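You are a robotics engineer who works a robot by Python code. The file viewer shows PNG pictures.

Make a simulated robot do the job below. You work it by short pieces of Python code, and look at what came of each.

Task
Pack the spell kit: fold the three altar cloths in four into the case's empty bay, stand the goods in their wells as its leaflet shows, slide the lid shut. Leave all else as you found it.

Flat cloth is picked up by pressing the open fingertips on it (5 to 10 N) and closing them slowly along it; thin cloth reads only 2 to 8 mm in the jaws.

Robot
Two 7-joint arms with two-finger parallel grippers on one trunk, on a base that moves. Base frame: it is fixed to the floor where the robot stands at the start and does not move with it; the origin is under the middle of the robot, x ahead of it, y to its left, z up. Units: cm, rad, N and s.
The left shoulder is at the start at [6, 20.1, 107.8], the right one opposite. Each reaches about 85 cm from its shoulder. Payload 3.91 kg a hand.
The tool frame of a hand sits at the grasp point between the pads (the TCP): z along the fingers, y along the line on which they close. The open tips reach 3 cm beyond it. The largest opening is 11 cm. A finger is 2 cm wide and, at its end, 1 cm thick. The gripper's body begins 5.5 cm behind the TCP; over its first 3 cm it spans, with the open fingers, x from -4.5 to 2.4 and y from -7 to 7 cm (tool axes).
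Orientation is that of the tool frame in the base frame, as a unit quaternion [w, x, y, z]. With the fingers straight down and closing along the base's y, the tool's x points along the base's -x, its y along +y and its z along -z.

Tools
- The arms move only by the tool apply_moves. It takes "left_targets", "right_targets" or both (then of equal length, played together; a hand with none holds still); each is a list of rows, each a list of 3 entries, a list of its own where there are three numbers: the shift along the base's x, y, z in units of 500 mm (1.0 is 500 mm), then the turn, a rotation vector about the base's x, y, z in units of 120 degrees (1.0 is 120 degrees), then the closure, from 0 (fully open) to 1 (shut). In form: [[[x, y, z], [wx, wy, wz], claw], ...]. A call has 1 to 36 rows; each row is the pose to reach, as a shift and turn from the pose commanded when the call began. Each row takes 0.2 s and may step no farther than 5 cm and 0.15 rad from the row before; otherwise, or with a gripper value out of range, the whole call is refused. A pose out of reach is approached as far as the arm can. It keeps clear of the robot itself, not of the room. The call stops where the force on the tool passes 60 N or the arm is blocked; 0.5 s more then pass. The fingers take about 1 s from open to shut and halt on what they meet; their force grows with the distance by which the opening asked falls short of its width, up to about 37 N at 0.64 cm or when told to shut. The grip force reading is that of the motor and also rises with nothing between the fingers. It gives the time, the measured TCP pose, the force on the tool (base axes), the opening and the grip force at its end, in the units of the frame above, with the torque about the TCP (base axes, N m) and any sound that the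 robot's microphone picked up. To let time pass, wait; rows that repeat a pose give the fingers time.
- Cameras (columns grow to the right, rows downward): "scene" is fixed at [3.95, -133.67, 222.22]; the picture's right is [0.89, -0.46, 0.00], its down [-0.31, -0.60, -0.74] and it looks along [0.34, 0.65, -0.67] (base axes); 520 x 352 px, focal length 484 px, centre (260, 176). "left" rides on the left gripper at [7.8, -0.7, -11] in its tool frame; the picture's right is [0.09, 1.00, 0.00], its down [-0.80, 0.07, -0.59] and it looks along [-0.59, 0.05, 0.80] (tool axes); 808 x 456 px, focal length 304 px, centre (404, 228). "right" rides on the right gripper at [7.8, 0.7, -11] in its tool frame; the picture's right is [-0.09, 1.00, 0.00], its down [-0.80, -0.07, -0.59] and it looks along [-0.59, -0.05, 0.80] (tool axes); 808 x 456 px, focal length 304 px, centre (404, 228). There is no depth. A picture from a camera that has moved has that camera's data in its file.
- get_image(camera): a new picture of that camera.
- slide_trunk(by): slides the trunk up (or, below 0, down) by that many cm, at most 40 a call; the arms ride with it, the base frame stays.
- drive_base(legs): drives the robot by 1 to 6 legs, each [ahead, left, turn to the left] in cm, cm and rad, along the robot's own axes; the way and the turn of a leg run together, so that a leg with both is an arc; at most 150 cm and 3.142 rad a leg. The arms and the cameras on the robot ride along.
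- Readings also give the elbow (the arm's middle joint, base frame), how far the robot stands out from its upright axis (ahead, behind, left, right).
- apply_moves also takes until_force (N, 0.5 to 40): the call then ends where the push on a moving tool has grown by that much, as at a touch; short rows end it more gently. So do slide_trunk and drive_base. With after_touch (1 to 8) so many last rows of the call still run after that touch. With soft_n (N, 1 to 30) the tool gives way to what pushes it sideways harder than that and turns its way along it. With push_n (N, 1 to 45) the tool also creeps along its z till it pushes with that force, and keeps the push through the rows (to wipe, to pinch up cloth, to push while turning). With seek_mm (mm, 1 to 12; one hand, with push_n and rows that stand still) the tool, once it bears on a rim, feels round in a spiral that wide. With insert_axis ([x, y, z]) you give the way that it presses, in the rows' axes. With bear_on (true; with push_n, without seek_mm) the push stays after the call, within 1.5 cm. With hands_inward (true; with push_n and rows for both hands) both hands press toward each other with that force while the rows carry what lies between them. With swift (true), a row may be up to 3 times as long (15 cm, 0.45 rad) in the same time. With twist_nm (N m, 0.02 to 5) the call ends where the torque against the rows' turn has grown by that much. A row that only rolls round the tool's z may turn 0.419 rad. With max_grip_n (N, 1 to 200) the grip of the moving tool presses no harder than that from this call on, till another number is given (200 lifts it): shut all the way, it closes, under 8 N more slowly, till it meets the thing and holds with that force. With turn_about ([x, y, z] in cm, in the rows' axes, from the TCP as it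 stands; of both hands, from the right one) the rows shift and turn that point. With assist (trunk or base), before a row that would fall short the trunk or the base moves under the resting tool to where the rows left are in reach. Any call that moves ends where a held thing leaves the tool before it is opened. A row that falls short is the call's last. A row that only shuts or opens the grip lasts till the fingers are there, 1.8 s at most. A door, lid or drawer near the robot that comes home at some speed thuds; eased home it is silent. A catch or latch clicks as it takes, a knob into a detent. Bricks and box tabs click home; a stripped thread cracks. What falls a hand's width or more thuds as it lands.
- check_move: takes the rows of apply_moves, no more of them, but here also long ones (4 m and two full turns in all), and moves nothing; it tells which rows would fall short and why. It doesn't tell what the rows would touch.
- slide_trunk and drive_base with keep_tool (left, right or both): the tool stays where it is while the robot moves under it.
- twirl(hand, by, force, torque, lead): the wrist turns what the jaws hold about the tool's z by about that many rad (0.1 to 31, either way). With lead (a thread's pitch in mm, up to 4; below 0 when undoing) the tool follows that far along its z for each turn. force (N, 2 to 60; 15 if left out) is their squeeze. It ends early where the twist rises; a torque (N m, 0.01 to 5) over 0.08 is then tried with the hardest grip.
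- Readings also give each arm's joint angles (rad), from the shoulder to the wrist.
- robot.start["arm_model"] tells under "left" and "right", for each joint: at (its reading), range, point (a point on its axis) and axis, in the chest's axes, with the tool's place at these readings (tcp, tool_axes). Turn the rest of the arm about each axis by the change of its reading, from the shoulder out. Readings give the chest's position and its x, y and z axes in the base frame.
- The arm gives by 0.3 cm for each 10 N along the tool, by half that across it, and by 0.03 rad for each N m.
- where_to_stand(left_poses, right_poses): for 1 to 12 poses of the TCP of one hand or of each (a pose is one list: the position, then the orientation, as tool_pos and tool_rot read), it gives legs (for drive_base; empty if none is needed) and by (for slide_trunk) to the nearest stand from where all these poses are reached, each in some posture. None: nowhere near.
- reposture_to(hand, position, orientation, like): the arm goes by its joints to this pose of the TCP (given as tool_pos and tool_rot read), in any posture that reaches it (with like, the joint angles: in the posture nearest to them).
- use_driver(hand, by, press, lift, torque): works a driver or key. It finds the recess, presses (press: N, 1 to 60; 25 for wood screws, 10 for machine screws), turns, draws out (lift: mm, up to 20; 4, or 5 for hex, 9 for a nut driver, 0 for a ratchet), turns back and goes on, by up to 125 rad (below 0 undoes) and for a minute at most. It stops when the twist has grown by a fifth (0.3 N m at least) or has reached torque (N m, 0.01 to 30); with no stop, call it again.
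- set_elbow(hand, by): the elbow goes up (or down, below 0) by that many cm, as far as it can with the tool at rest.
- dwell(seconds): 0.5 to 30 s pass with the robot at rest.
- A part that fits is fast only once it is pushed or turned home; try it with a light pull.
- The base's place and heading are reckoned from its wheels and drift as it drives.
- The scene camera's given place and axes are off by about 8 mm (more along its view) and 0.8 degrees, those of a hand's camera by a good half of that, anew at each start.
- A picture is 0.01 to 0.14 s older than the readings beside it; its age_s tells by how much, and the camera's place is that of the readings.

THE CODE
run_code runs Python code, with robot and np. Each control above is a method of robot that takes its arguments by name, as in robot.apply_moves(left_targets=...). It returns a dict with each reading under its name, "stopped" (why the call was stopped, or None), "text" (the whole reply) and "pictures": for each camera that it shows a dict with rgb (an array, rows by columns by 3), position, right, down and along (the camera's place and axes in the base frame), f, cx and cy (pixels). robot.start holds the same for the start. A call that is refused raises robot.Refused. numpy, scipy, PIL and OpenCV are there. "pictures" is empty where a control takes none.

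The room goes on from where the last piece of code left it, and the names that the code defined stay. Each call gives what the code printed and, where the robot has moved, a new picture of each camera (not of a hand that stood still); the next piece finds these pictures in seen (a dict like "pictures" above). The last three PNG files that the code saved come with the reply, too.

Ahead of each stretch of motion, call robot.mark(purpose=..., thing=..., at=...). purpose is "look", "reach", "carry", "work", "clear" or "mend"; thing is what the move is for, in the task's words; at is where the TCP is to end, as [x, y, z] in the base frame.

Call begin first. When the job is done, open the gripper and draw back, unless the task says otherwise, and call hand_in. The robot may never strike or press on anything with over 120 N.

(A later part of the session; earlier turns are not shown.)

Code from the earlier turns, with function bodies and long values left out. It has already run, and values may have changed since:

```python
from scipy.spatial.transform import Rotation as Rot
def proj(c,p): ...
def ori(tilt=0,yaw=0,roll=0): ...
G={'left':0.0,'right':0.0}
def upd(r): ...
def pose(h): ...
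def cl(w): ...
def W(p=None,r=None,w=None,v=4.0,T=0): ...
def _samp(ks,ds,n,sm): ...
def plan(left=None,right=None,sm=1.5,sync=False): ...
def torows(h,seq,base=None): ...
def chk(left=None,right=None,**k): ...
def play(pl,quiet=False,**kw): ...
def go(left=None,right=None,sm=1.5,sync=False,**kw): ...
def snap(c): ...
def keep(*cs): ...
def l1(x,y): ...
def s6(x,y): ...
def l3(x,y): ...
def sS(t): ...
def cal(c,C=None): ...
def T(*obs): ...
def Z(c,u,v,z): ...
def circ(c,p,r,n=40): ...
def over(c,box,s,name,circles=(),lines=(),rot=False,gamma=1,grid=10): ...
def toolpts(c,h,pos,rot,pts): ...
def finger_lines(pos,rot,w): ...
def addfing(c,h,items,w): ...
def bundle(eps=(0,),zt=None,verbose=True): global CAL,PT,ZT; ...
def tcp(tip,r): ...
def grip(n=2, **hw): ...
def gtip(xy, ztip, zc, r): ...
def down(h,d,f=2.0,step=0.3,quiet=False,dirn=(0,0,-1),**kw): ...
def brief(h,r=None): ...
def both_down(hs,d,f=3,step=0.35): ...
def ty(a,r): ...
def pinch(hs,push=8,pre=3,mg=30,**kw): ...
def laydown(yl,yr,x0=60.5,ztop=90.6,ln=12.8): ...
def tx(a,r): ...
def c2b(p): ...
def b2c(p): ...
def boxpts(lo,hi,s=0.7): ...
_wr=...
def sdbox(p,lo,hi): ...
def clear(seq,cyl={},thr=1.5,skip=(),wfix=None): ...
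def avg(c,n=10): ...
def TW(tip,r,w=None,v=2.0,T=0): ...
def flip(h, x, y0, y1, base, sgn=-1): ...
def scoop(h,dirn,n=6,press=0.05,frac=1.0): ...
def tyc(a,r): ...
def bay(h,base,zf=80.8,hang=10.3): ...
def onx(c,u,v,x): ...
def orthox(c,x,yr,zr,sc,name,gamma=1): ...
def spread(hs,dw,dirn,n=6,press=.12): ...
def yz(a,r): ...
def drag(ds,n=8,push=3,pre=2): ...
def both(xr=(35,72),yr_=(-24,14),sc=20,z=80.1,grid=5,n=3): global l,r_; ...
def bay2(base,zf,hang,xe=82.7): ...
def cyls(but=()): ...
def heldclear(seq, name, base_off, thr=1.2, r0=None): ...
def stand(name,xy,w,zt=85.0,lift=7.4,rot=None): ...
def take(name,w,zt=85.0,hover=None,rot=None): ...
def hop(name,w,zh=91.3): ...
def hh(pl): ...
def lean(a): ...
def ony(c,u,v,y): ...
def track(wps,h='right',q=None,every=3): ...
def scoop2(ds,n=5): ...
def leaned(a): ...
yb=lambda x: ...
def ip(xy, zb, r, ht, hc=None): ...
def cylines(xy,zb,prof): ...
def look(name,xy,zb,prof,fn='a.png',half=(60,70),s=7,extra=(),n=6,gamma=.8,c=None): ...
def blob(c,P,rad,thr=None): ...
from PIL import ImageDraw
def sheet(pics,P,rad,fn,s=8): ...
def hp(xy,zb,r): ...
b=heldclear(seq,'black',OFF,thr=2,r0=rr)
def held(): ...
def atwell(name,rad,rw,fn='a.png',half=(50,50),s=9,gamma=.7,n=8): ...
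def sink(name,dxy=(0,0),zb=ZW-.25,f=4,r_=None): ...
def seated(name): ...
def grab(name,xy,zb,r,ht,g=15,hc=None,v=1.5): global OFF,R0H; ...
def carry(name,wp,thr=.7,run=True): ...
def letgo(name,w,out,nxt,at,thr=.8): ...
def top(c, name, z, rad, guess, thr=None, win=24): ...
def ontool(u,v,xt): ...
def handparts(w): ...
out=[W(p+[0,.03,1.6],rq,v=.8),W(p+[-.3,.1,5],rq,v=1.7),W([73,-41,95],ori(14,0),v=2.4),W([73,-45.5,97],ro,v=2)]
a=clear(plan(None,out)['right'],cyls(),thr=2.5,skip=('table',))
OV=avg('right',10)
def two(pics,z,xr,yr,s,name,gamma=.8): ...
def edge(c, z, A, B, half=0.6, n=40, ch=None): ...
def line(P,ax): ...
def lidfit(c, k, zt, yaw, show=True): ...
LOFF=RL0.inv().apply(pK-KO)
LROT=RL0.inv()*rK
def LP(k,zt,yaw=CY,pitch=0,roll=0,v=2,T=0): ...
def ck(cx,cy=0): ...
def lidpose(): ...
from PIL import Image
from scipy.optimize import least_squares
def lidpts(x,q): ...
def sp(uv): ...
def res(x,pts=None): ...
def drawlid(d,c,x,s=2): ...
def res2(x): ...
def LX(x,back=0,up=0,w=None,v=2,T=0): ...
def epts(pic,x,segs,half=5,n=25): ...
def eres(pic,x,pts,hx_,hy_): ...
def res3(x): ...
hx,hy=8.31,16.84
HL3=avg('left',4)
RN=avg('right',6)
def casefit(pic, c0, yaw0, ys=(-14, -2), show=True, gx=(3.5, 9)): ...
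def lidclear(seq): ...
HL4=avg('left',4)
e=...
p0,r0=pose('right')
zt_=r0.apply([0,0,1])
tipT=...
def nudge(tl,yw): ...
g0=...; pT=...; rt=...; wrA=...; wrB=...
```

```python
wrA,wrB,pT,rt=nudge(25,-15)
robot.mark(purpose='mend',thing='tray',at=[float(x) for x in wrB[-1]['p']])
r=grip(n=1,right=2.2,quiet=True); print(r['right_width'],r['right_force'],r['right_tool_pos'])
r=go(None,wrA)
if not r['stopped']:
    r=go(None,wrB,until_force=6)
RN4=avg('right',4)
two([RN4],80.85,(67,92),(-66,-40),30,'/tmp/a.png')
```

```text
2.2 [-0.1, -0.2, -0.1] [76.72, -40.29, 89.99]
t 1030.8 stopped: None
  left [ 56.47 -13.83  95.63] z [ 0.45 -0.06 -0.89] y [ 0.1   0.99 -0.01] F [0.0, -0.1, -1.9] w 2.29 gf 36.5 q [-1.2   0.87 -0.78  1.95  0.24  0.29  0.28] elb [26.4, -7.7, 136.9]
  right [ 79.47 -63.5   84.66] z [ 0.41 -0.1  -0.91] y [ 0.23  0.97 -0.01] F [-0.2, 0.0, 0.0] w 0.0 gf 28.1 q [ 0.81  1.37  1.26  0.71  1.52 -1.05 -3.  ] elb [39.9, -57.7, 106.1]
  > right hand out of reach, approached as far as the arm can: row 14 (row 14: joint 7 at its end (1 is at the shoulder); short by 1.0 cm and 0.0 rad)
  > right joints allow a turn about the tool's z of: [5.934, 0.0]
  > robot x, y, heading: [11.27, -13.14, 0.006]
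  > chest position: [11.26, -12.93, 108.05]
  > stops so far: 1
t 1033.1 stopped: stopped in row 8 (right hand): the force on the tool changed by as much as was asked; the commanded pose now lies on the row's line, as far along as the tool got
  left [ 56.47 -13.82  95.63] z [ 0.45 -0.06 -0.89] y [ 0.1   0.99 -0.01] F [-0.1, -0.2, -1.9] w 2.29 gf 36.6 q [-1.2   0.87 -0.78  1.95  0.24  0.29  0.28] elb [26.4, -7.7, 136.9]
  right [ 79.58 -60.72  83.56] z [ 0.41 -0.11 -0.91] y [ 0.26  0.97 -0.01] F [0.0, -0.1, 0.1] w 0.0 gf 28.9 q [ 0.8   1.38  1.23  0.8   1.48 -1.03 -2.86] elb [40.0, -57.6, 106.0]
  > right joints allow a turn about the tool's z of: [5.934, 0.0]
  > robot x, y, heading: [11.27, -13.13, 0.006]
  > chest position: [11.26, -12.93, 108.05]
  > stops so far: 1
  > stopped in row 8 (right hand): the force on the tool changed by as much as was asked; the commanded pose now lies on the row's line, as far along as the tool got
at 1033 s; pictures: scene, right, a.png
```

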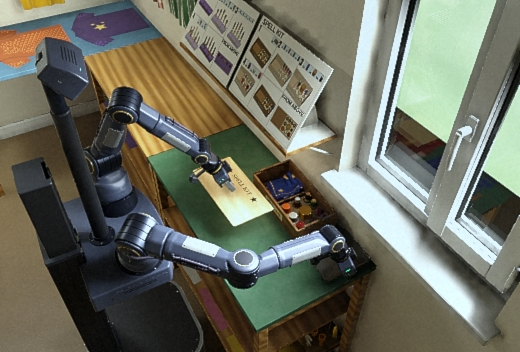

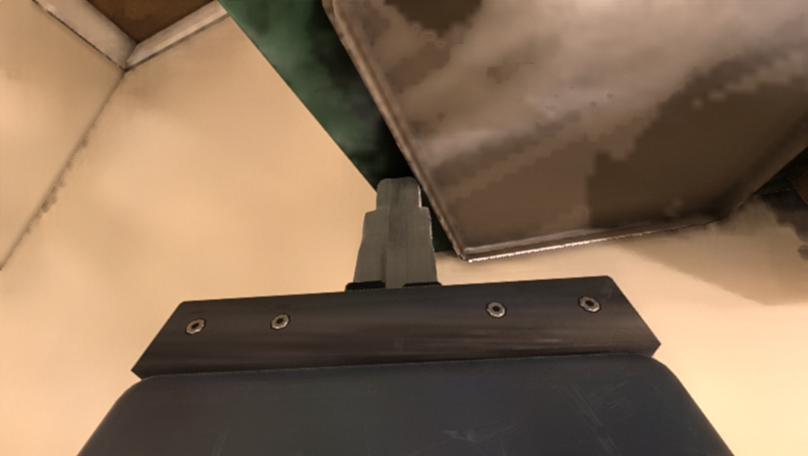

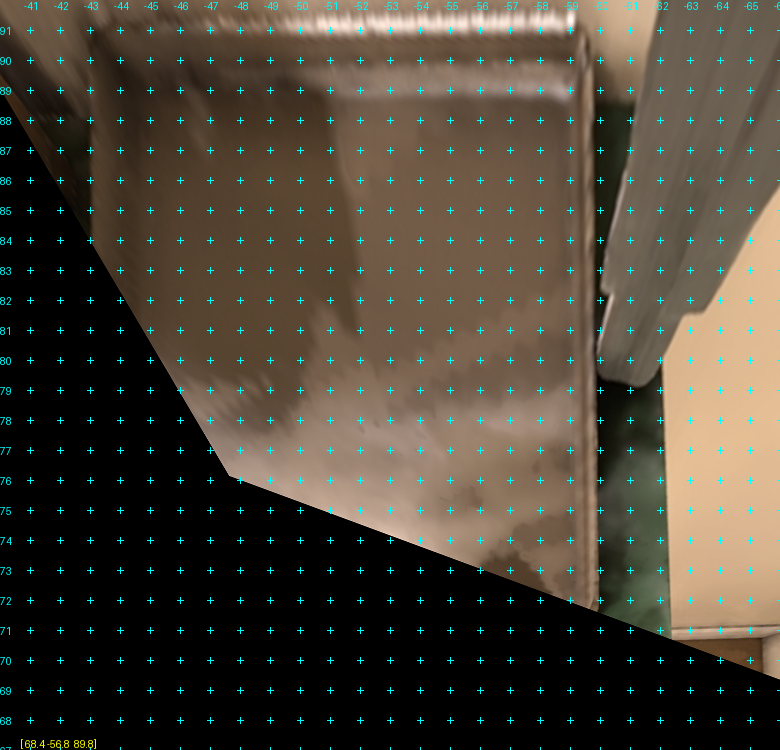

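```python
CF2=np.array([70.82,-23.35]); CY=-0.2
p0,r0=pose('right')
wr=[W(p0+[-1.2,-.5,2.6],r0,v=1.5),W([75,-55,92.5],ori(12,-12),v=3),W([72.5,-44,97],ori(0,-2),w=4,v=3)]
wp=[LP((59.5,-20.5),91.6,CY,v=1.6),LP(ck(-8.5),90.6,CY,v=1.2),LP(ck(-6.7),89.5,CY,v=.7)]
pl=plan(wp,wr); lidclear(pl['left']); chk(wp,wr); print(clear(pl['left'],thr=3),clear(pl['right'],thr=3))
```

```text
0 [ 57.7 -14.5  92. ] case 5.42 table 11.56
1 [ 58.  -15.8  91.9] case 5.15 table 11.49
2 [ 58.5 -17.2  91.8] case 4.85 table 11.42
3 [ 58.9 -18.6  91.7] case 4.55 table 11.35
4 [ 59.4 -20.   91.6] case 4.23 table 11.27
5 [ 60.  -21.   91.4] case 3.67 table 11.08
6 [ 60.8 -21.8  91.1] case 2.97 table 10.81
7 [ 61.5 -22.5  90.9] case 2.35 table 10.53
8 [ 62.3 -23.2  90.6] case 1.87 table 10.25
9 [ 62.9 -23.3  90.3] case 1.53 table 9.92
10 [ 63.4 -23.3  89.9] case 1.19 table 9.58
11 [ 63.9 -23.3  89.6] case 0.89 table 9.28
12 [ 64.1 -23.3  89.5] case 0.77 table 9.16
13 rows: every row is in reach
{} {('fing', 'table'): (0.73, 0)}
at 1033 s; pictures: scene
```

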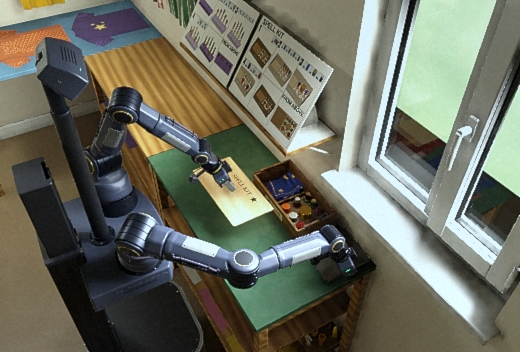

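```python
wr=[W(p0+[-1.2,-.5,2.6],r0,v=1.5),W([75,-55,92.5],ori(12,-13),v=3),W([72.5,-44,97],ori(0,-4),w=4,v=3)]
wp=[LP((59.3,-20.5),91.2,CY,v=1.3),LP(ck(-10.2),90.0,CY,v=1.0),LP(ck(-9.4),89.4,CY,v=.6)]
pl=plan(wp,wr); print(hh(pl))
robot.mark(purpose='carry',thing='lid',at=[float(x) for x in wp[-1]['p']])
r=play(pl)
HL5=avg('left',6); RN5=avg('right',6)
pl_,Rl=lidpose(); xl=np.r_[pl_,Rl.as_euler('ZYX',degrees=True)]; print(xl.round(2))
im=Image.fromarray(HL5['rgb']).resize((1616,912),Image.LANCZOS); d=ImageDraw.Draw(im); drawlid(d,cal(HL5),xl); im.save('/tmp/a.png')
im=Image.fromarray(RN5['rgb']).resize((1616,912),Image.LANCZOS); d=ImageDraw.Draw(im); drawlid(d,cal(RN5),xl); im.save('/tmp/b.png')
```

```text
12.01
t 1035.9 stopped: None
  left [ 60.38 -23.17  93.  ] z [ 0.45 -0.07 -0.89] y [ 0.14  0.99 -0.01] F [0.0, -0.2, -2.0] w 2.29 gf 36.7 q [-1.18  1.11 -0.71  1.63  0.28  0.4   0.37] elb [28.7, -13.7, 131.8]
  right [ 72.5  -44.01  97.01] z [ 0.  0. -1.] y [0.07 1.   0.  ] F [0.0, -0.2, 0.0] w 4.0 gf 0.0 q [ 0.6   1.17  1.28  1.    1.73 -1.67 -2.74] elb [42.8, -53.8, 114.51]
  > left joints allow a turn about the tool's z of: [4.363, -3.316]
  > right joints allow a turn about the tool's z of: [5.76, -0.175]
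  > robot x, y, heading: [11.27, -13.14, 0.006]
  > chest position: [11.28, -12.93, 108.1]
  > stops so far: 1
[ 61.43 -23.37  89.43  -0.04  -0.24  -0.21]
at 1036 s; pictures: scene, right, left, a.png, b.png
```

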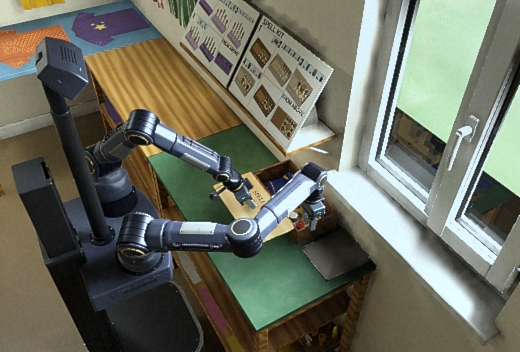

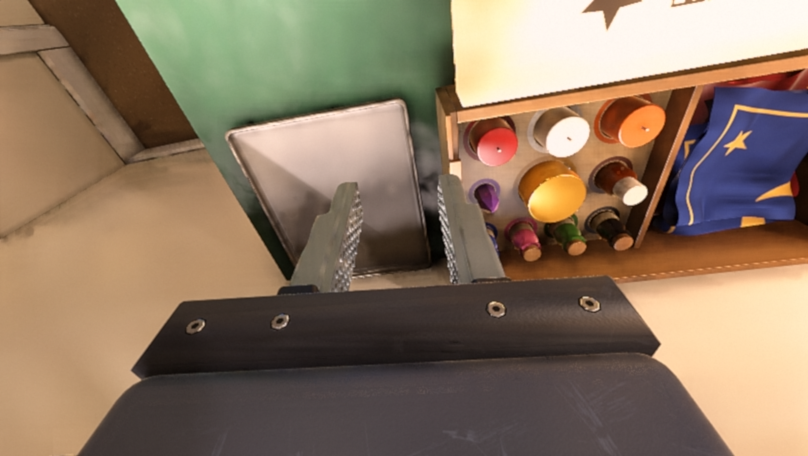

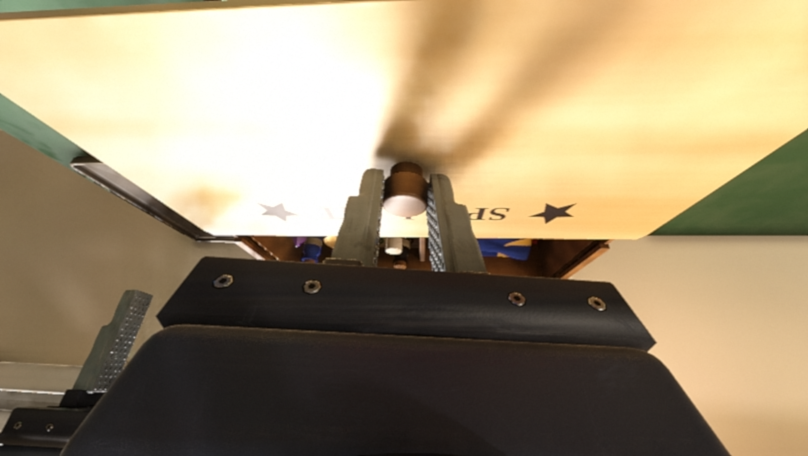

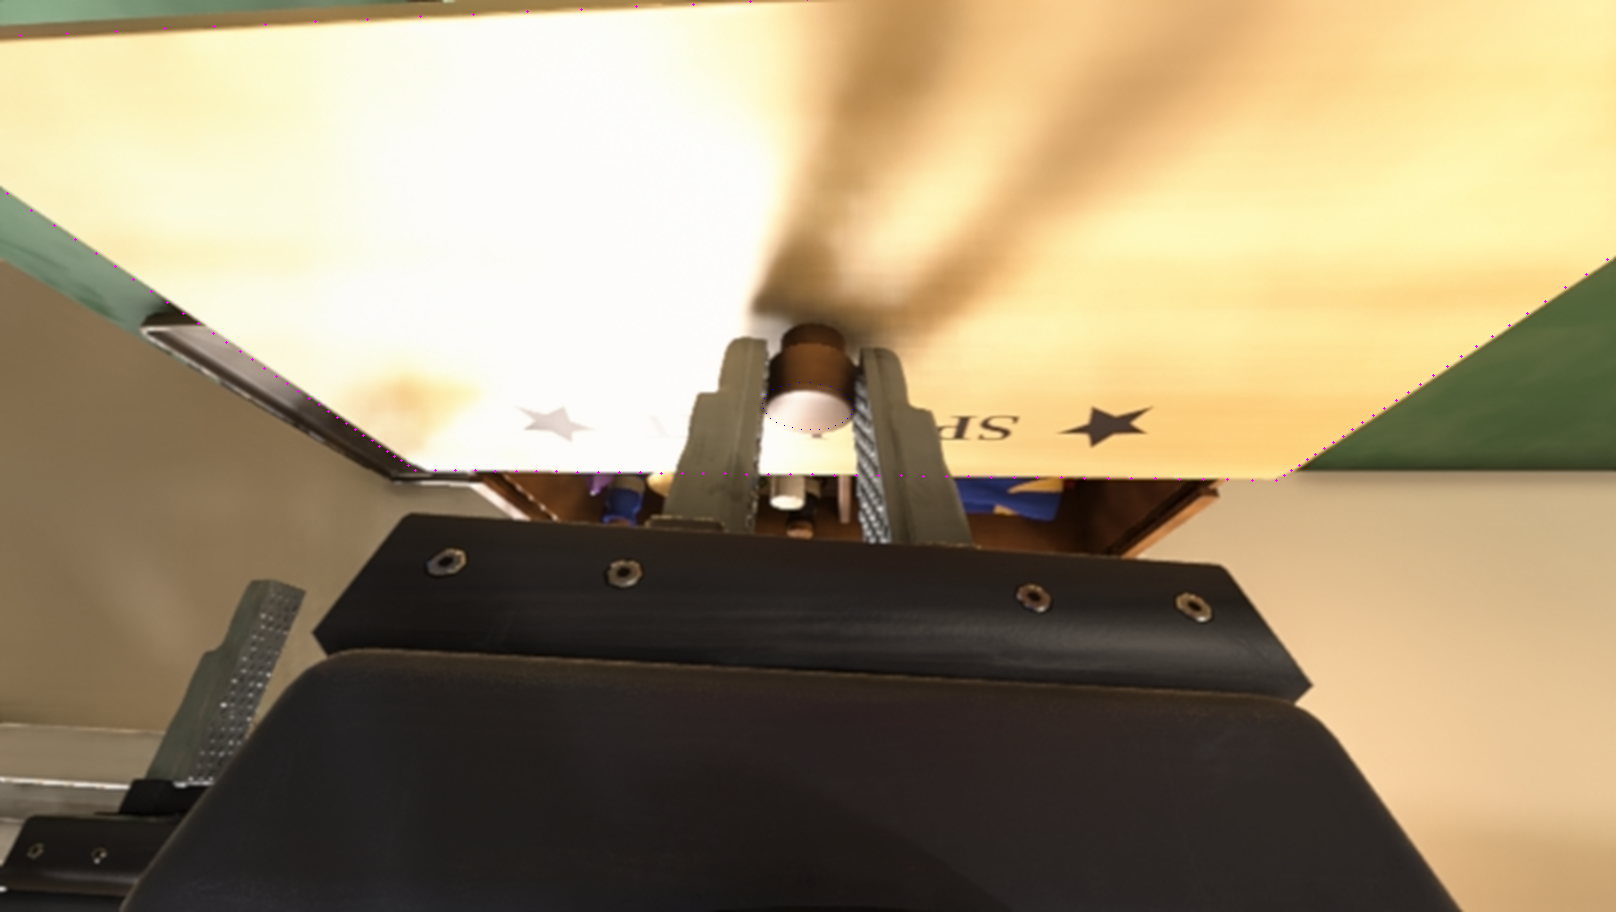

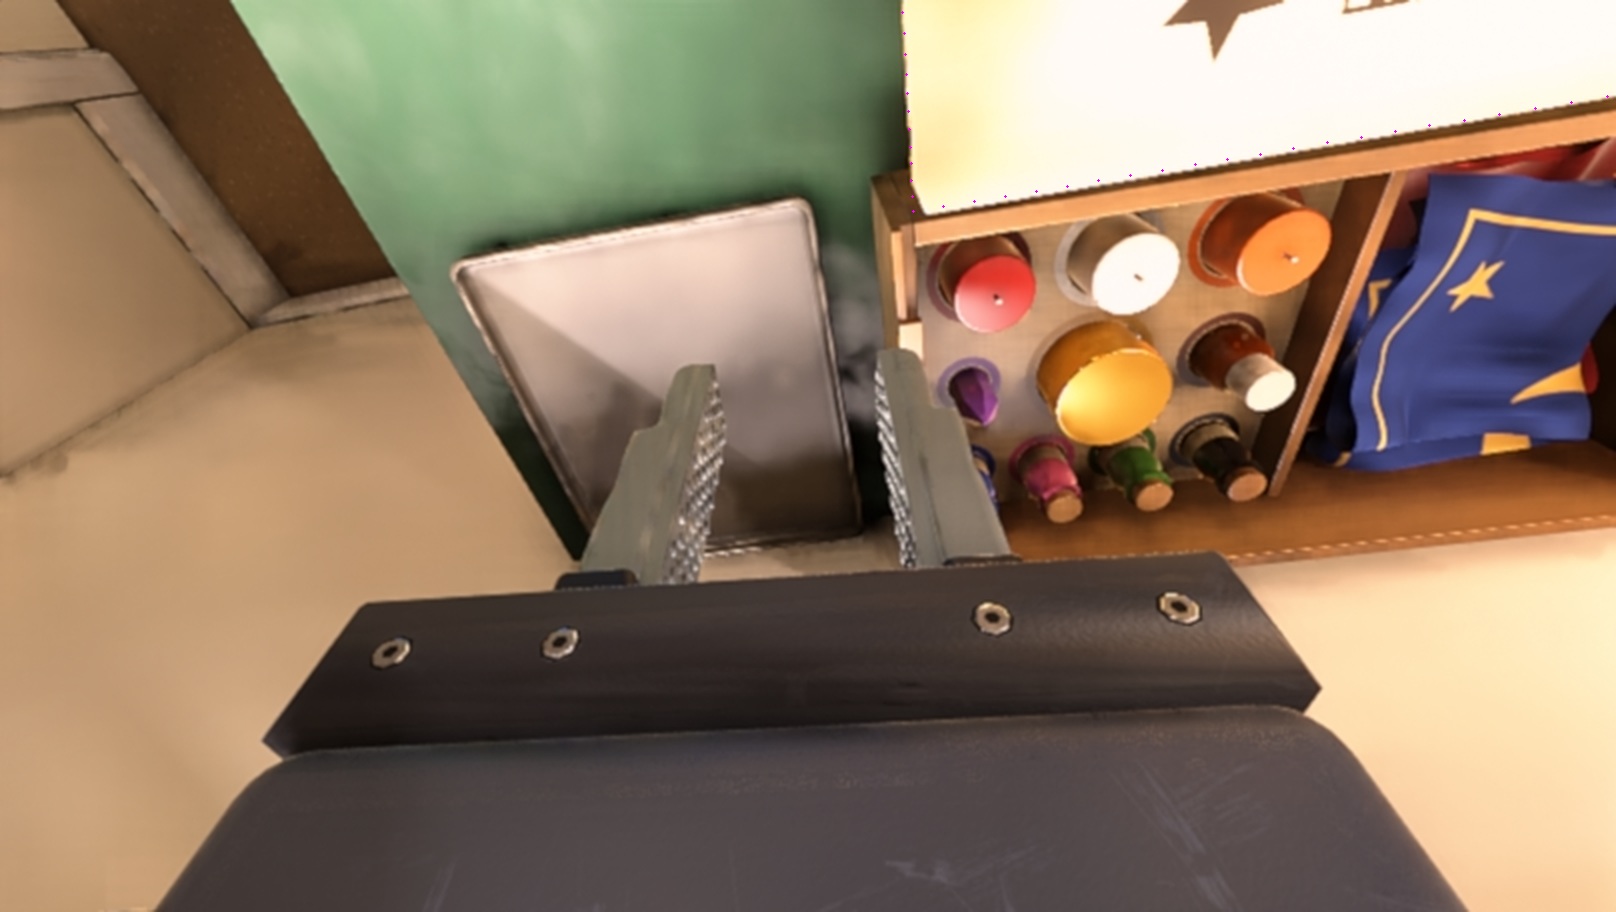

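```python
kf,e=line(edge(RN5,87.27,(71.6,-38),(71.6,-18),half=.3),0); print('front wall inner x %.2f yaw %.2f'%(np.polyval(kf,-23.3),-np.degrees(kf[0])),e)
for z in (89.45,89.05):
    k,e=line(edge(RN5,z,(69.9,-38),(69.9,-20),half=.35),0); print(z,'lid lead x %.2f yaw %.2f'%(np.polyval(k,-23.3),-np.degrees(k[0])),e)
    k,e=line(edge(RN5,z,(63.5,-40.2),(68.8,-40.2),half=.4),1); print(z,'lid right y at 70: %.2f yaw %.2f'%(np.polyval(k,70),np.degrees(k[0])),e)
ims=[]
for z in (87.27,87.88,89.45):
    two([RN5],z,(68,76),(-43,-37),85,'/tmp/t.png'); ims.append(Image.open('/tmp/t.png').copy())
out=Image.new('RGB',(sum(i.width for i in ims),ims[0].height))
for i,im in enumerate(ims): out.paste(im,(i*im.width,0))
out.save('/tmp/a.png')
two([HL5],88.35,(70,86),(-12,-2),50,'/tmp/t.png'); a=Image.open('/tmp/t.png').copy()
two([HL5],88.35,(70,86),(-45,-35),50,'/tmp/t.png'); b=Image.open('/tmp/t.png').copy()
out=Image.new('RGB',(a.width*2,a.height)); out.paste(a,(0,0)); out.paste(b,(a.width,0)); out.save('/tmp/b.png')
```

```text
Traceback (most recent call last):
  File "code335", line 1, in <module>
    kf,e=line(edge(RN5,87.27,(71.6,-38),(71.6,-18),half=.3),0); print('front wall inner x %.2f yaw %.2f'%(np.polyval(kf,-23.3),-np.degrees(kf[0])),e)
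         ~~~~^^^^^^^^^^^^^^^^^^^^^^^^^^^^^^^^^^^^^^^^^^^^^^^^^
  File "code306", line 11, in line
    k=np.polyfit(P[:,1-ax],P[:,ax],1); e=P[:,ax]-np.polyval(k,P[:,1-ax]); m=np.abs(e)<2.5*e.std()+1e-6; k=np.polyfit(P[m,1-ax],P[m,ax],1); return k,e.std()
numpy.linalg.LinAlgError: SVD did not converge in Linear Least Squares
at 1036 s; pictures: none, as the robot has not moved
```

```python
_line0=line
def line(P,ax): 
    P=P[np.isfinite(P).all(1)]; return _line0(P,ax)
import warnings; warnings.simplefilter('ignore')
kf,e=line(edge(RN5,87.27,(71.6,-38),(71.6,-20),half=.3),0); print('front wall inner x %.2f yaw %.2f'%(np.polyval(kf,-23.3),-np.degrees(kf[0])),e)
for z in (89.45,89.05):
    k,e=line(edge(RN5,z,(69.9,-38),(69.9,-23),half=.35),0); print(z,'lid lead x %.2f yaw %.2f'%(np.polyval(k,-23.3),-np.degrees(k[0])),e)
    k,e=line(edge(RN5,z,(64,-40.2),(68.3,-40.2),half=.4),1); print(z,'lid right y at 70: %.2f yaw %.2f'%(np.polyval(k,70),np.degrees(k[0])),e)
ims=[]
for z in (87.27,87.88,89.45):
    two([RN5],z,(68,76),(-43,-37),85,'/tmp/t.png'); ims.append(Image.open('/tmp/t.png').copy())
out=Image.new('RGB',(sum(i.width for i in ims),ims[0].height))
for i,im in enumerate(ims): out.paste(im,(i*im.width,0))
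out.save('/tmp/a.png')
two([HL5],88.35,(70,86),(-12,-2),50,'/tmp/t.png'); a=Image.open('/tmp/t.png').copy()
two([HL5],88.35,(70,86),(-45,-35),50,'/tmp/t.png'); b=Image.open('/tmp/t.png').copy()
out=Image.new('RGB',(a.width*2,a.height)); out.paste(a,(0,0)); out.paste(b,(a.width,0)); out.save('/tmp/b.png')
import os; os.remove('/tmp/t.png')
```

```text
front wall inner x 71.55 yaw -0.25 0.033292745626413864
89.45 lid lead x 69.79 yaw 0.38 0.011545231068522297
89.45 lid right y at 70: -40.22 yaw 0.37 0.026370729777813365
89.05 lid lead x 69.91 yaw 0.36 0.010449340607977699
89.05 lid right y at 70: -40.16 yaw 0.47 0.031100503042809202
at 1036 s; pictures: a.png, b.png
```

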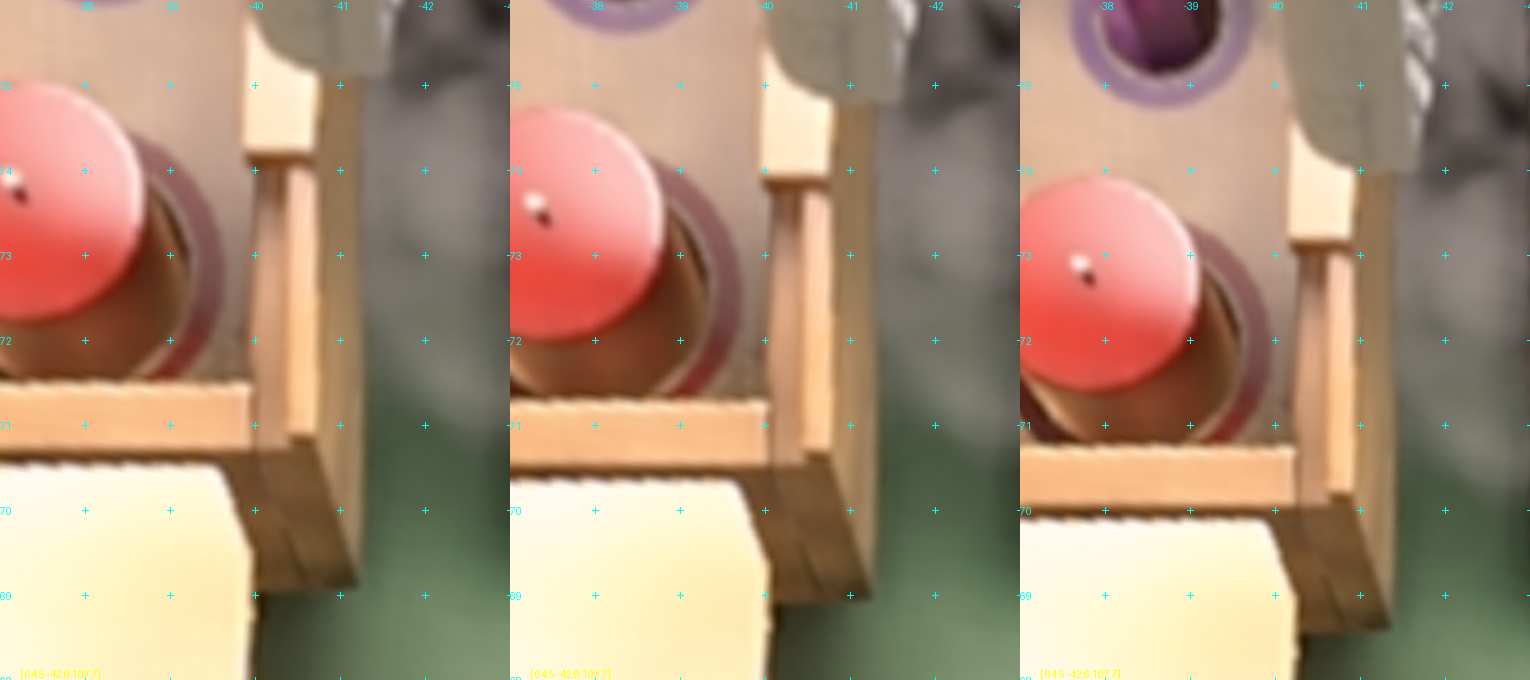

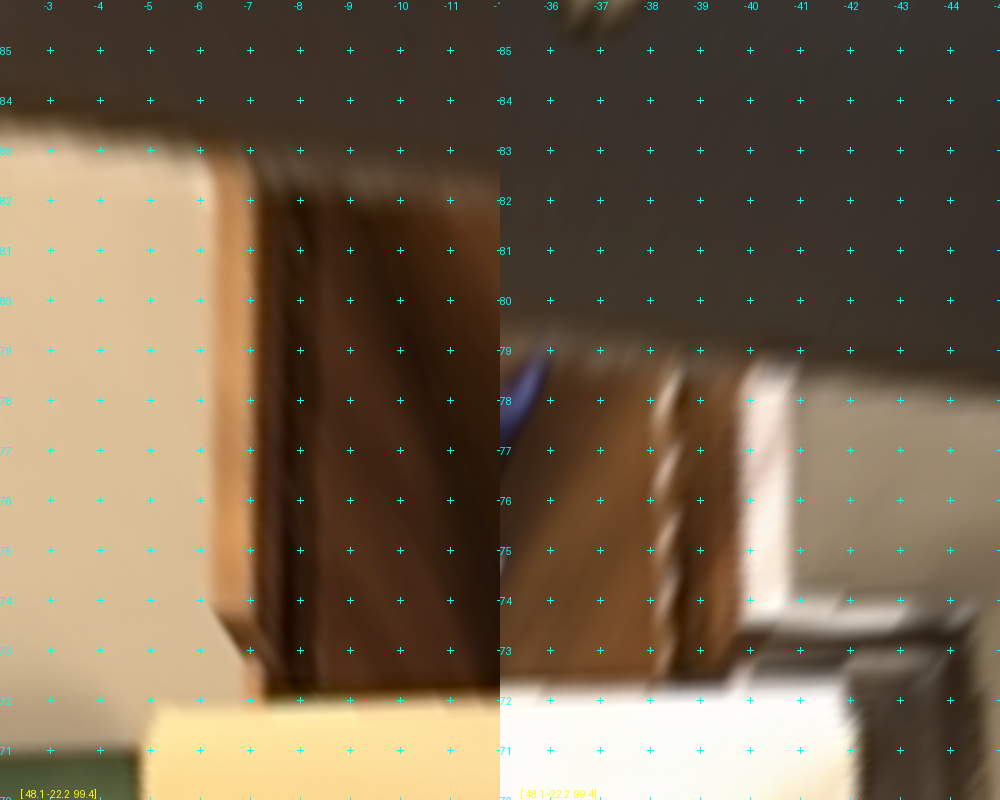

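```python
CF2=np.array([70.75,-23.43]); CY=-0.25
LY=-0.6
robot.mark(purpose='carry',thing='lid',at=[float(x) for x in LP(ck(-6.5),87.7,LY,pitch=-.3)['p']])
r=go([LP(ck(-7.0),89.0,LY,pitch=-.3,v=.8),LP(ck(-6.5),88.5,LY,pitch=-.3,v=.4)],None,quiet=True); print(r['stopped'],r['left_force'],r['left_ft_torque'],lidpose()[0].round(2))
p_,Rl=lidpose()
r=down('left',p_[2]-87.7,f=1.5,step=.15)
print(r['left_ft_torque'])
def lidlook(xr=(69,77)):
    global HL6,RN6,xl
    HL6=avg('left',4); RN6=avg('right',4)
    pl_,Rl=lidpose(); xl=np.r_[pl_,Rl.as_euler('ZYX',degrees=True)]; print('lid',xl.round(2))
    im=Image.fromarray(HL6['rgb']).resize((1616,912),Image.LANCZOS); d=ImageDraw.Draw(im); drawlid(d,cal(HL6),xl); im.crop((200,330,1420,620)).save('/tmp/a.png')
    two([RN6],87.7,xr,(-43,-36),85,'/tmp/b.png')
lidlook()
```

```text
None [0.0, -0.1, -1.9] [0.01, 0.02, 0.01] [ 64.25 -23.33  88.45]
t 1039.0 stopped: None
  left [ 63.25 -23.18  91.34] z [ 0.44 -0.07 -0.9 ] y [ 0.16  0.99 -0.  ] F [0.4, 0.2, -1.0] w 2.29 gf 36.8 q [-1.08  1.16 -0.68  1.53  0.27  0.41  0.33] elb [31.6, -13.7, 130.2]
  right [ 72.52 -44.03  96.98] z [ 0.    0.01 -1.  ] y [0.07 1.   0.01] F [0.0, -0.3, -0.1] w 4.0 gf 0.0 q [ 0.6   1.17  1.28  1.    1.73 -1.67 -2.74] elb [42.8, -53.8, 114.51]
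  > left joints allow a turn about the tool's z of: [4.363, -3.316]
  > robot x, y, heading: [11.27, -13.14, 0.006]
  > chest position: [11.29, -12.92, 108.1]
  > stops so far: 1
[-0.12, -0.09, 0.01]
lid [ 64.25 -23.38  87.75  -0.94   0.44   0.05]
at 1039 s; pictures: scene, left, a.png, b.png
```

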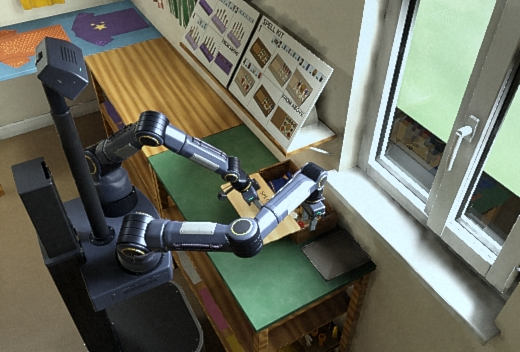

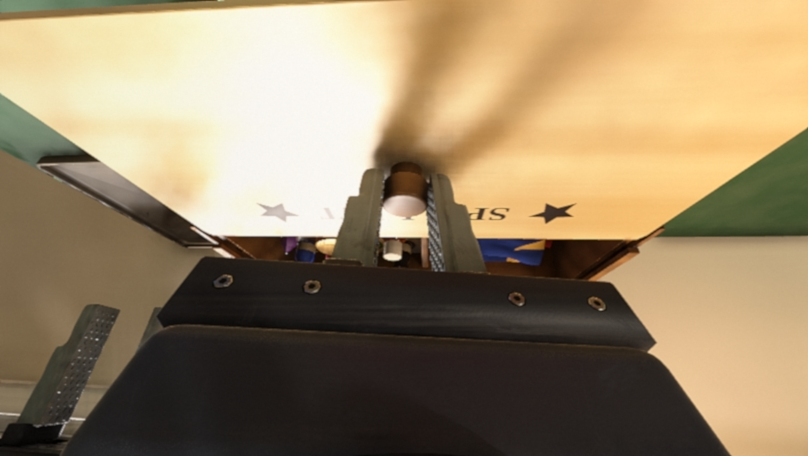

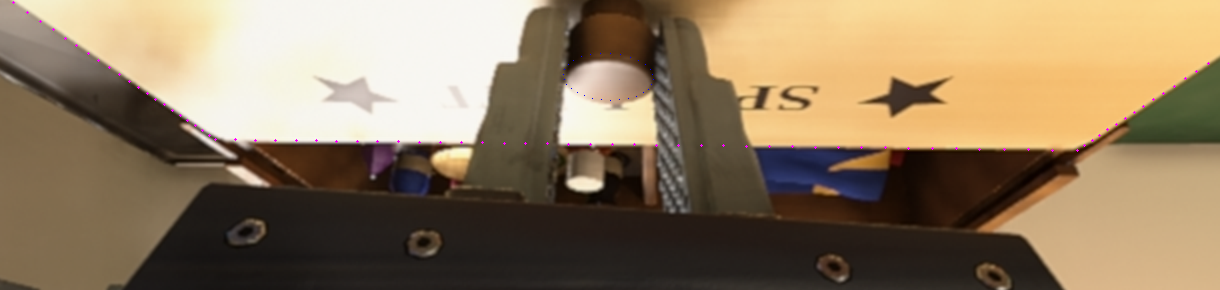

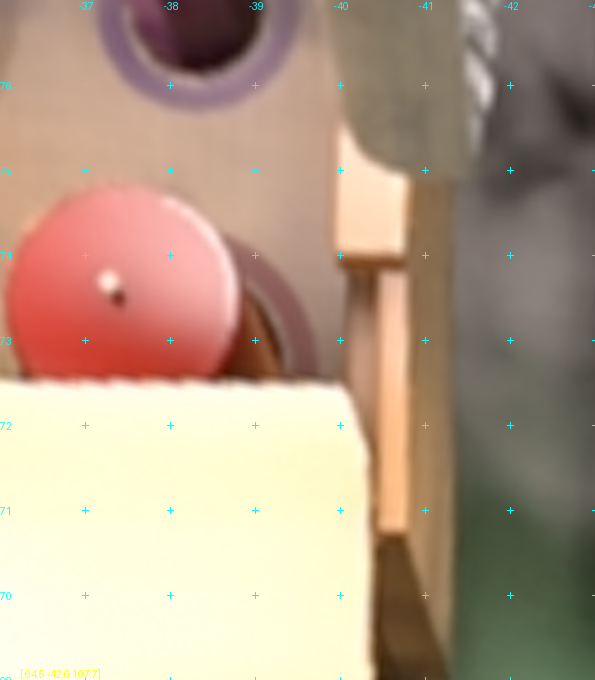

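```python
robot.mark(purpose='work',thing='lid',at=[float(x) for x in LP(ck(8.35),87.68,LY)['p']])
r=go([LP(ck(-6.1)+[0,.03],87.71,-.65,pitch=-.35,roll=-.25,v=.25),LP(ck(-3.5)+[0,.03],87.71,-.65,pitch=-.3,roll=-.25,v=.35)],None,until_force=3.0)
print(r['left_ft_torque']); lidlook((70,78))
```

```text
t 1040.6 stopped: stopped in row 5 (left hand): the force on the tool changed by as much as was asked; the commanded pose now lies on the row's line, as far along as the tool got
  left [ 63.96 -23.18  91.28] z [ 0.44 -0.07 -0.9 ] y [ 0.15  0.99 -0.  ] F [0.1, -0.7, -2.1] w 2.29 gf 36.6 q [-1.07  1.17 -0.68  1.5   0.27  0.43  0.34] elb [32.1, -13.7, 129.8]
  right [ 72.53 -44.04  96.97] z [ 0.    0.01 -1.  ] y [0.07 1.   0.01] F [0.1, -0.4, 0.0] w 4.0 gf 0.1 q [ 0.6   1.17  1.28  1.    1.73 -1.67 -2.74] elb [42.8, -53.8, 114.51]
  > left joints allow a turn about the tool's z of: [4.363, -3.316]
  > robot x, y, heading: [11.27, -13.14, 0.006]
  > chest position: [11.3, -12.93, 108.1]
  > stops so far: 1
  > stopped in row 5 (left hand): the force on the tool changed by as much as was asked; the commanded pose now lies on the row's line, as far along as the tool got
[-0.02, 0.02, -0.07]
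lid [ 64.97 -23.37  87.69  -0.44   0.43   0.17]
at 1041 s; pictures: scene, left, a.png, b.png
```

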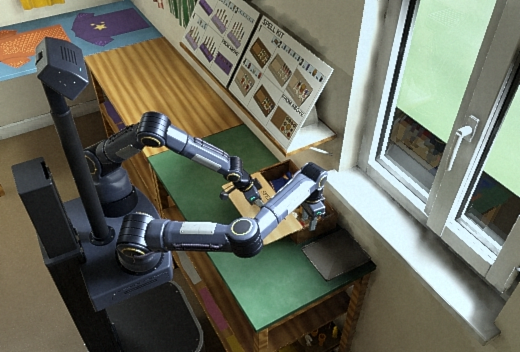

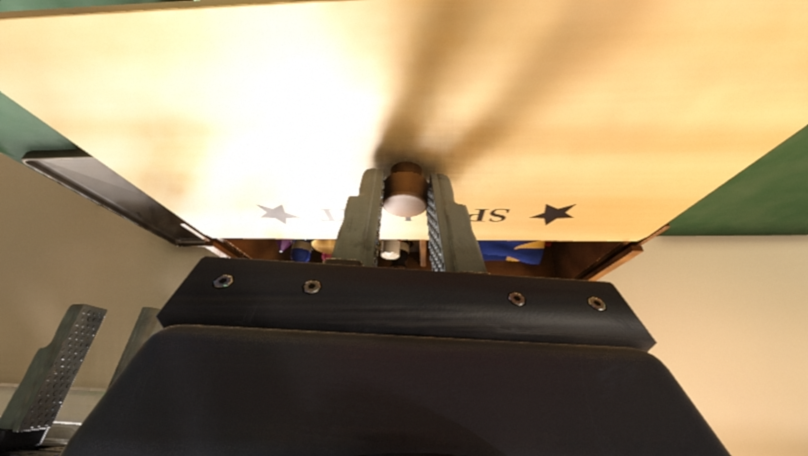

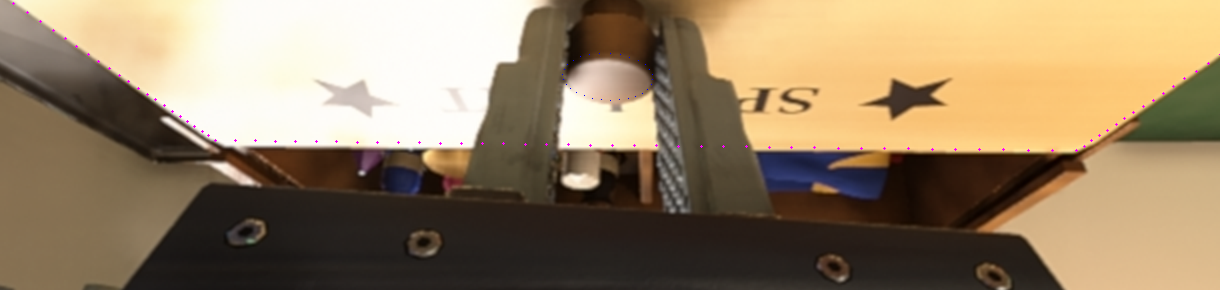

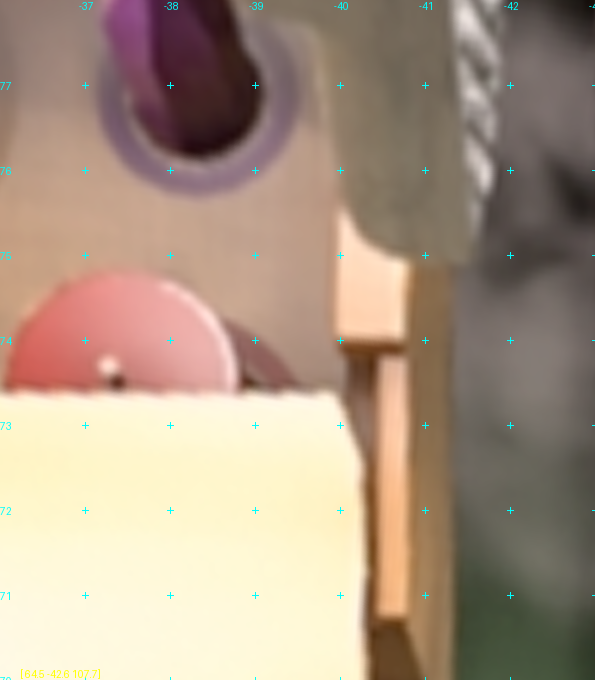

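```python
def modelx():
    p,Rl=lidpose(); return np.r_[p,Rl.as_euler('ZYX',degrees=True)]
SEG=[('R',(-2,-hy,0),(4.5,-hy,0)),('L',(-1,hy,0),(4.5,hy,0)),('F',(hx,-15,0),(hx,-7,0)),('F',(hx,7,0),(hx,15,0))]
def starc(pic,x,y):
    u=proj(cal(pic),lidpts(x,(SX,y,0))); g=pic['rgb'][...,2].astype(float); g=pic['rgb'].astype(float).sum(2)
    i0,j0=int(round(u[1])),int(round(u[0])); w=g[i0-13:i0+14,j0-25:j0+26]; bg=np.percentile(w,70); m=((bg-w)/(bg-np.percentile(w,4))).clip(0,1); m[m<.25]=0
    I,J=np.mgrid[i0-13:i0+14,j0-25:j0+26]; return np.array([(J*m).sum(),(I*m).sum()])/m.sum()
def toolx(pic):
    # model pose of the lid that belongs to the picture's camera pose
    c=pic; M=np.array([c['right'],c['down'],c['along']],float).T; U,_,Vt=np.linalg.svd(M); return np.array(c['position'],float),U@Vt
SX=5.0; print(Z(HL5,552,212,89.43)-[61.43,-23.37,0],Z(HL5,278,212,89.43)-[61.43,-23.37,0])
for nm,pic in (('HL3',HL3),('HL4',HL4),('HL5',HL5),('HL6',HL6)):
    g=pic['rgb'].astype(float).sum(2)
    def col(u,v0,v1):
        v=g[v0:v1,u-3:u+4].mean(1); d=np.abs(np.diff(v)); i=np.argmax(d); w=(d-d[i]*.3).clip(0)*(np.abs(np.arange(len(d))-i)<3); return v0+.5+(np.arange(len(d))*w).sum()/w.sum()
    def row(v,u0,u1):
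        a=g[v-1:v+2,u0:u1].mean(0); d=np.abs(np.diff(a)); i=np.argmax(d); w=(d-d[i]*.3).clip(0)*(np.abs(np.arange(len(d))-i)<4); return u0+.5+(np.arange(len(d))*w).sum()/w.sum()
    print(nm,'lead',np.round([col(u,231,245) for u in (260,300,500,580)],2),'trail',np.round([col(u,v-4,v+5) for u,v in ((30,19),(150,12),(280,5))],2),'sides',np.round([row(120,25,55),row(150,760,790)],2))
```

```text
[ 4.2   9.17 89.43] [ 4.52 -9.15 89.43]
HL3 lead [235.06 235.53 237.73 238.73] trail [17.45 11.11  4.25] sides [ 39.84 775.23]
HL4 lead [234.92 235.93 237.56 238.6 ] trail [17.7  11.56  5.1 ] sides [ 40.33 775.09]
HL5 lead [235.24 235.88 237.98 238.98] trail [18.48 11.94  5.26] sides [ 40.08 774.49]
HL6 lead [238.31 238.97 239.99 241.  ] trail [17.21 10.18  2.85] sides [ 41.11 770.37]
at 1041 s; pictures: none, as the robot has not moved
```

```python
def meas(pic):
    g=pic['rgb'].astype(float).sum(2)
    def col(u,v0,v1):
        v=g[v0:v1,u-3:u+4].mean(1); d=np.abs(np.diff(v)); i=np.argmax(d); w=(d-d[i]*.3).clip(0)*(np.abs(np.arange(len(d))-i)<3); return v0+.5+(np.arange(len(d))*w).sum()/w.sum()
    def row(v,u0,u1):
        a=g[v-1:v+2,u0:u1].mean(0); d=np.abs(np.diff(a)); i=np.argmax(d); w=(d-d[i]*.3).clip(0)*(np.abs(np.arange(len(d))-i)<4); return u0+.5+(np.arange(len(d))*w).sum()/w.sum()
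    return [('F',np.array([u,col(u,231,245)])) for u in (260,300,500,580)]+[('T',np.array([u,col(u,v-4,v+5)])) for u,v in ((30,19),(150,12),(280,5))]+[('R',np.array([row(120,25,55),120])),('L',np.array([row(150,760,790),150]))]
X5=np.array([61.43,-23.37,89.43,-0.04,-0.24,-0.21])
LOFF0,LROT0=LOFF.copy(),LROT
def turned(x,a):
    Rl=Rot.from_euler('ZYX',x[3:6],degrees=True); D=Rot.from_euler('ZYX',a[:3],degrees=True); pv=np.array([0,0,1.5])
    return np.r_[np.array(x[:3])+Rl.apply(pv-D.apply(pv)+[0,0,a[3]]),(Rl*D).as_euler('ZYX',degrees=True)]
e0=eres(HL5,X5,meas(HL5),hx,hy)
def ingrip(pic):
    m=meas(pic); f=least_squares(lambda a:np.r_[eres(HL5,turned(X5,a),m,hx,hy)-e0,a[3]/.05],[0,0,0,0]); print('in-grip yaw,pitch(+ nose down),roll,dz',f.x.round(2),f.fun.round(1)); return f.x
a=ingrip(HL6); print(turned(xl,a).round(2))
print(lidpts(turned(xl,a),np.array([[hx,hy,0],[hx,-hy,0]])).round(2))
```

```text
in-grip yaw,pitch(+ nose down),roll,dz [ 0.01 -1.46 -0.24 -0.01] [-0.   0.1 -0.3  0.   0.1 -0.  -0.3  0.1 -0.1 -0.1]
[ 65.   -23.37  87.69  -0.44  -1.03  -0.08]
[[ 73.44  -6.6   87.81]
 [ 73.18 -40.27  87.86]]
at 1041 s; pictures: none, as the robot has not moved
```

```python
def setgrip(a):
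    global LOFF,LROT
    D=Rot.from_euler('ZYX',a[:3],degrees=True); pv=np.array([0,0,1.5])
    LOFF=D.inv().apply(LOFF0-(pv-D.apply(pv)+[0,0,a[3]])); LROT=D.inv()*LROT0
setgrip(a); print(modelx().round(2))
r=go([LP((64.95,-23.42),87.77,-.55,pitch=-.25,roll=-.2,v=.25,T=2.5),LP((67.5,-23.43),87.77,-.55,pitch=-.25,roll=-.2,v=.35)],None,until_force=4.5)
print(r['left_ft_torque']); lidlook((70,78)); a=ingrip(HL6)
```

```text
[ 65.   -23.37  87.69  -0.44  -1.03  -0.08]
t 1043.3 stopped: None
  left [ 66.51 -23.2   91.4 ] z [ 0.42 -0.08 -0.9 ] y [ 0.15  0.99 -0.02] F [-0.3, -0.9, -1.9] w 2.29 gf 36.9 q [-0.99  1.19 -0.66  1.4   0.27  0.49  0.31] elb [34.2, -13.0, 128.9]
  right [ 72.53 -44.04  96.97] z [ 0.    0.01 -1.  ] y [0.07 1.   0.01] F [0.3, -0.5, 0.0] w 4.0 gf 0.2 q [ 0.6   1.17  1.28  1.    1.73 -1.67 -2.74] elb [42.8, -53.8, 114.51]
  > left joints allow a turn about the tool's z of: [4.189, -3.142]
  > robot x, y, heading: [11.27, -13.14, 0.006]
  > chest position: [11.31, -12.93, 108.1]
  > stops so far: 1
[-0.03, 0.04, -0.02]
lid [ 67.48 -23.43  87.79  -0.59   0.18  -0.67]
in-grip yaw,pitch(+ nose down),roll,dz [ 0.26 -2.02  0.09 -0.01] [ 0.3 -0.3 -0.  -0.1  0.2 -0.2 -0.2  0.  -0.1 -0.2]
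at 1043 s; pictures: scene, left, a.png, b.png
```

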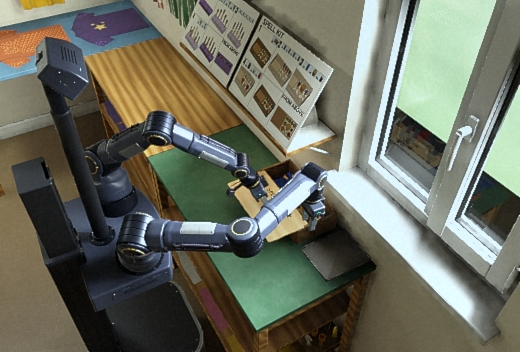

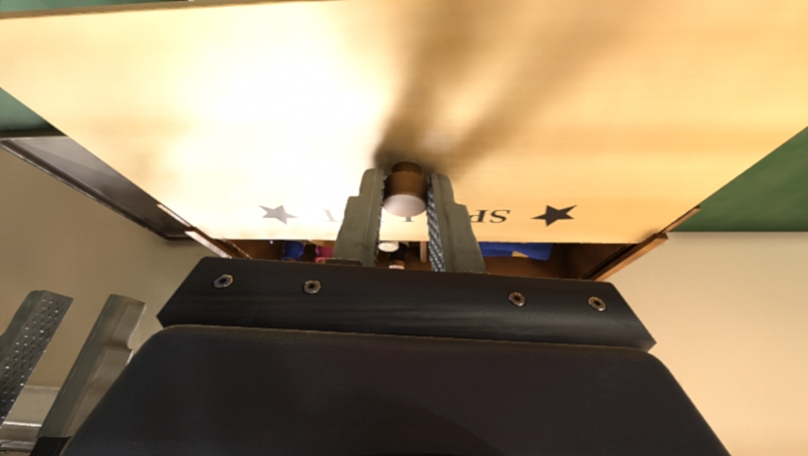

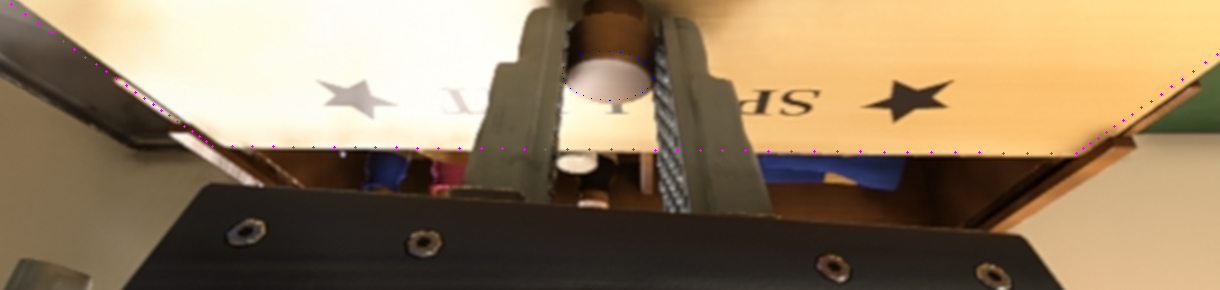

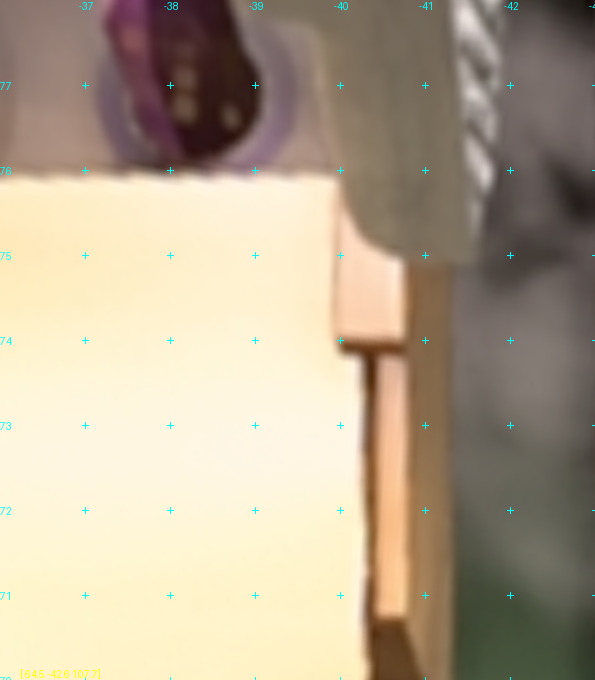

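```python
setgrip(a); x=modelx(); print(x.round(2))
wp=[LP((70,-23.46),87.79,-.3,pitch=0,roll=-.3,v=.7),LP((78.2,-23.50),87.78,-.3,pitch=0,roll=-.3,v=.9),LP((79.45,-23.505),87.78,-.3,pitch=0,roll=-.3,v=.25)]
pl=plan(wp,None); chk(wp,None); print(clear(pl['left'],thr=4,wfix=2.3,skip=('front','div','insert','floor')))
print(wp[-1]['p'],_wr.min(0),_wr.max(0))
```

```text
[ 67.49 -23.42  87.78  -0.33  -0.38  -0.33]
20 rows: every row is in reach
{('wrist', 'shelf'): (2.62, 16)}
[ 78.49274454 -23.28459501  91.40606334] [ -3.94654343  -3.98555172 -24.49999873] [  4.           3.98661346 -12.5       ]
at 1043 s; pictures: scene
```

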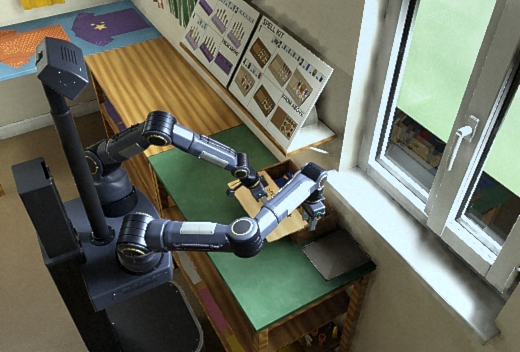

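```python
r=play(pl,until_force=4.5)
print(r['left_ft_torque'],r['text'][-300:]); lidlook((68,77)); a=ingrip(HL6)
```

```text
t 1049.4 stopped: stopped in row 20 (left hand): the force on the tool changed by as much as was asked; the commanded pose now lies on the row's line, as far along as the tool got
  left [ 78.25 -23.26  91.36] z [ 0.42 -0.07 -0.91] y [ 0.16  0.99 -0.01] F [-1.9, 1.0, -0.7] w 2.29 gf 36.7 q [-0.72  1.4  -0.64  0.79  0.24  0.78  0.28] elb [42.2, -11.1, 121.1]
  right [ 72.53 -44.02  96.97] z [ 0.    0.01 -1.  ] y [0.07 1.   0.01] F [0.2, -0.3, -0.1] w 4.0 gf 0.0 q [ 0.6   1.17  1.28  1.    1.73 -1.67 -2.74] elb [42.8, -53.8, 114.51]
  > left joints allow a turn about the tool's z of: [3.665, -2.967]
  > robot x, y, heading: [11.27, -13.13, 0.006]
  > chest position: [11.31, -12.91, 108.1]
  > stops so far: 1
  > stopped in row 20 (left hand): the force on the tool changed by as much as was asked; the commanded pose now lies on the row's line, as far along as the tool got
[0.03, 0.02, -0.16] hest position: [11.31, -12.91, 108.1]
chest axes: [[1.0, 0.0004, -0.0027], [-0.0004, 1.0, 0.0013], [0.0027, -0.0013, 1.0]]
stops so far: 1
stopped in row 20 (left hand): the force on the tool changed by as much as was asked; the commanded pose now lies on the row's line, as far along as the tool got
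lid [ 79.22 -23.46  87.74  -0.59  -0.16   0.1 ]
in-grip yaw,pitch(+ nose down),roll,dz [-1.01 -0.44 -0.33  0.18] [ 1.2  0.5 -0.3 -0.8  1.5 -1.3 -3.6  2.7 -3.4  3.5]
at 1049 s; pictures: scene, left, a.png, b.png
```

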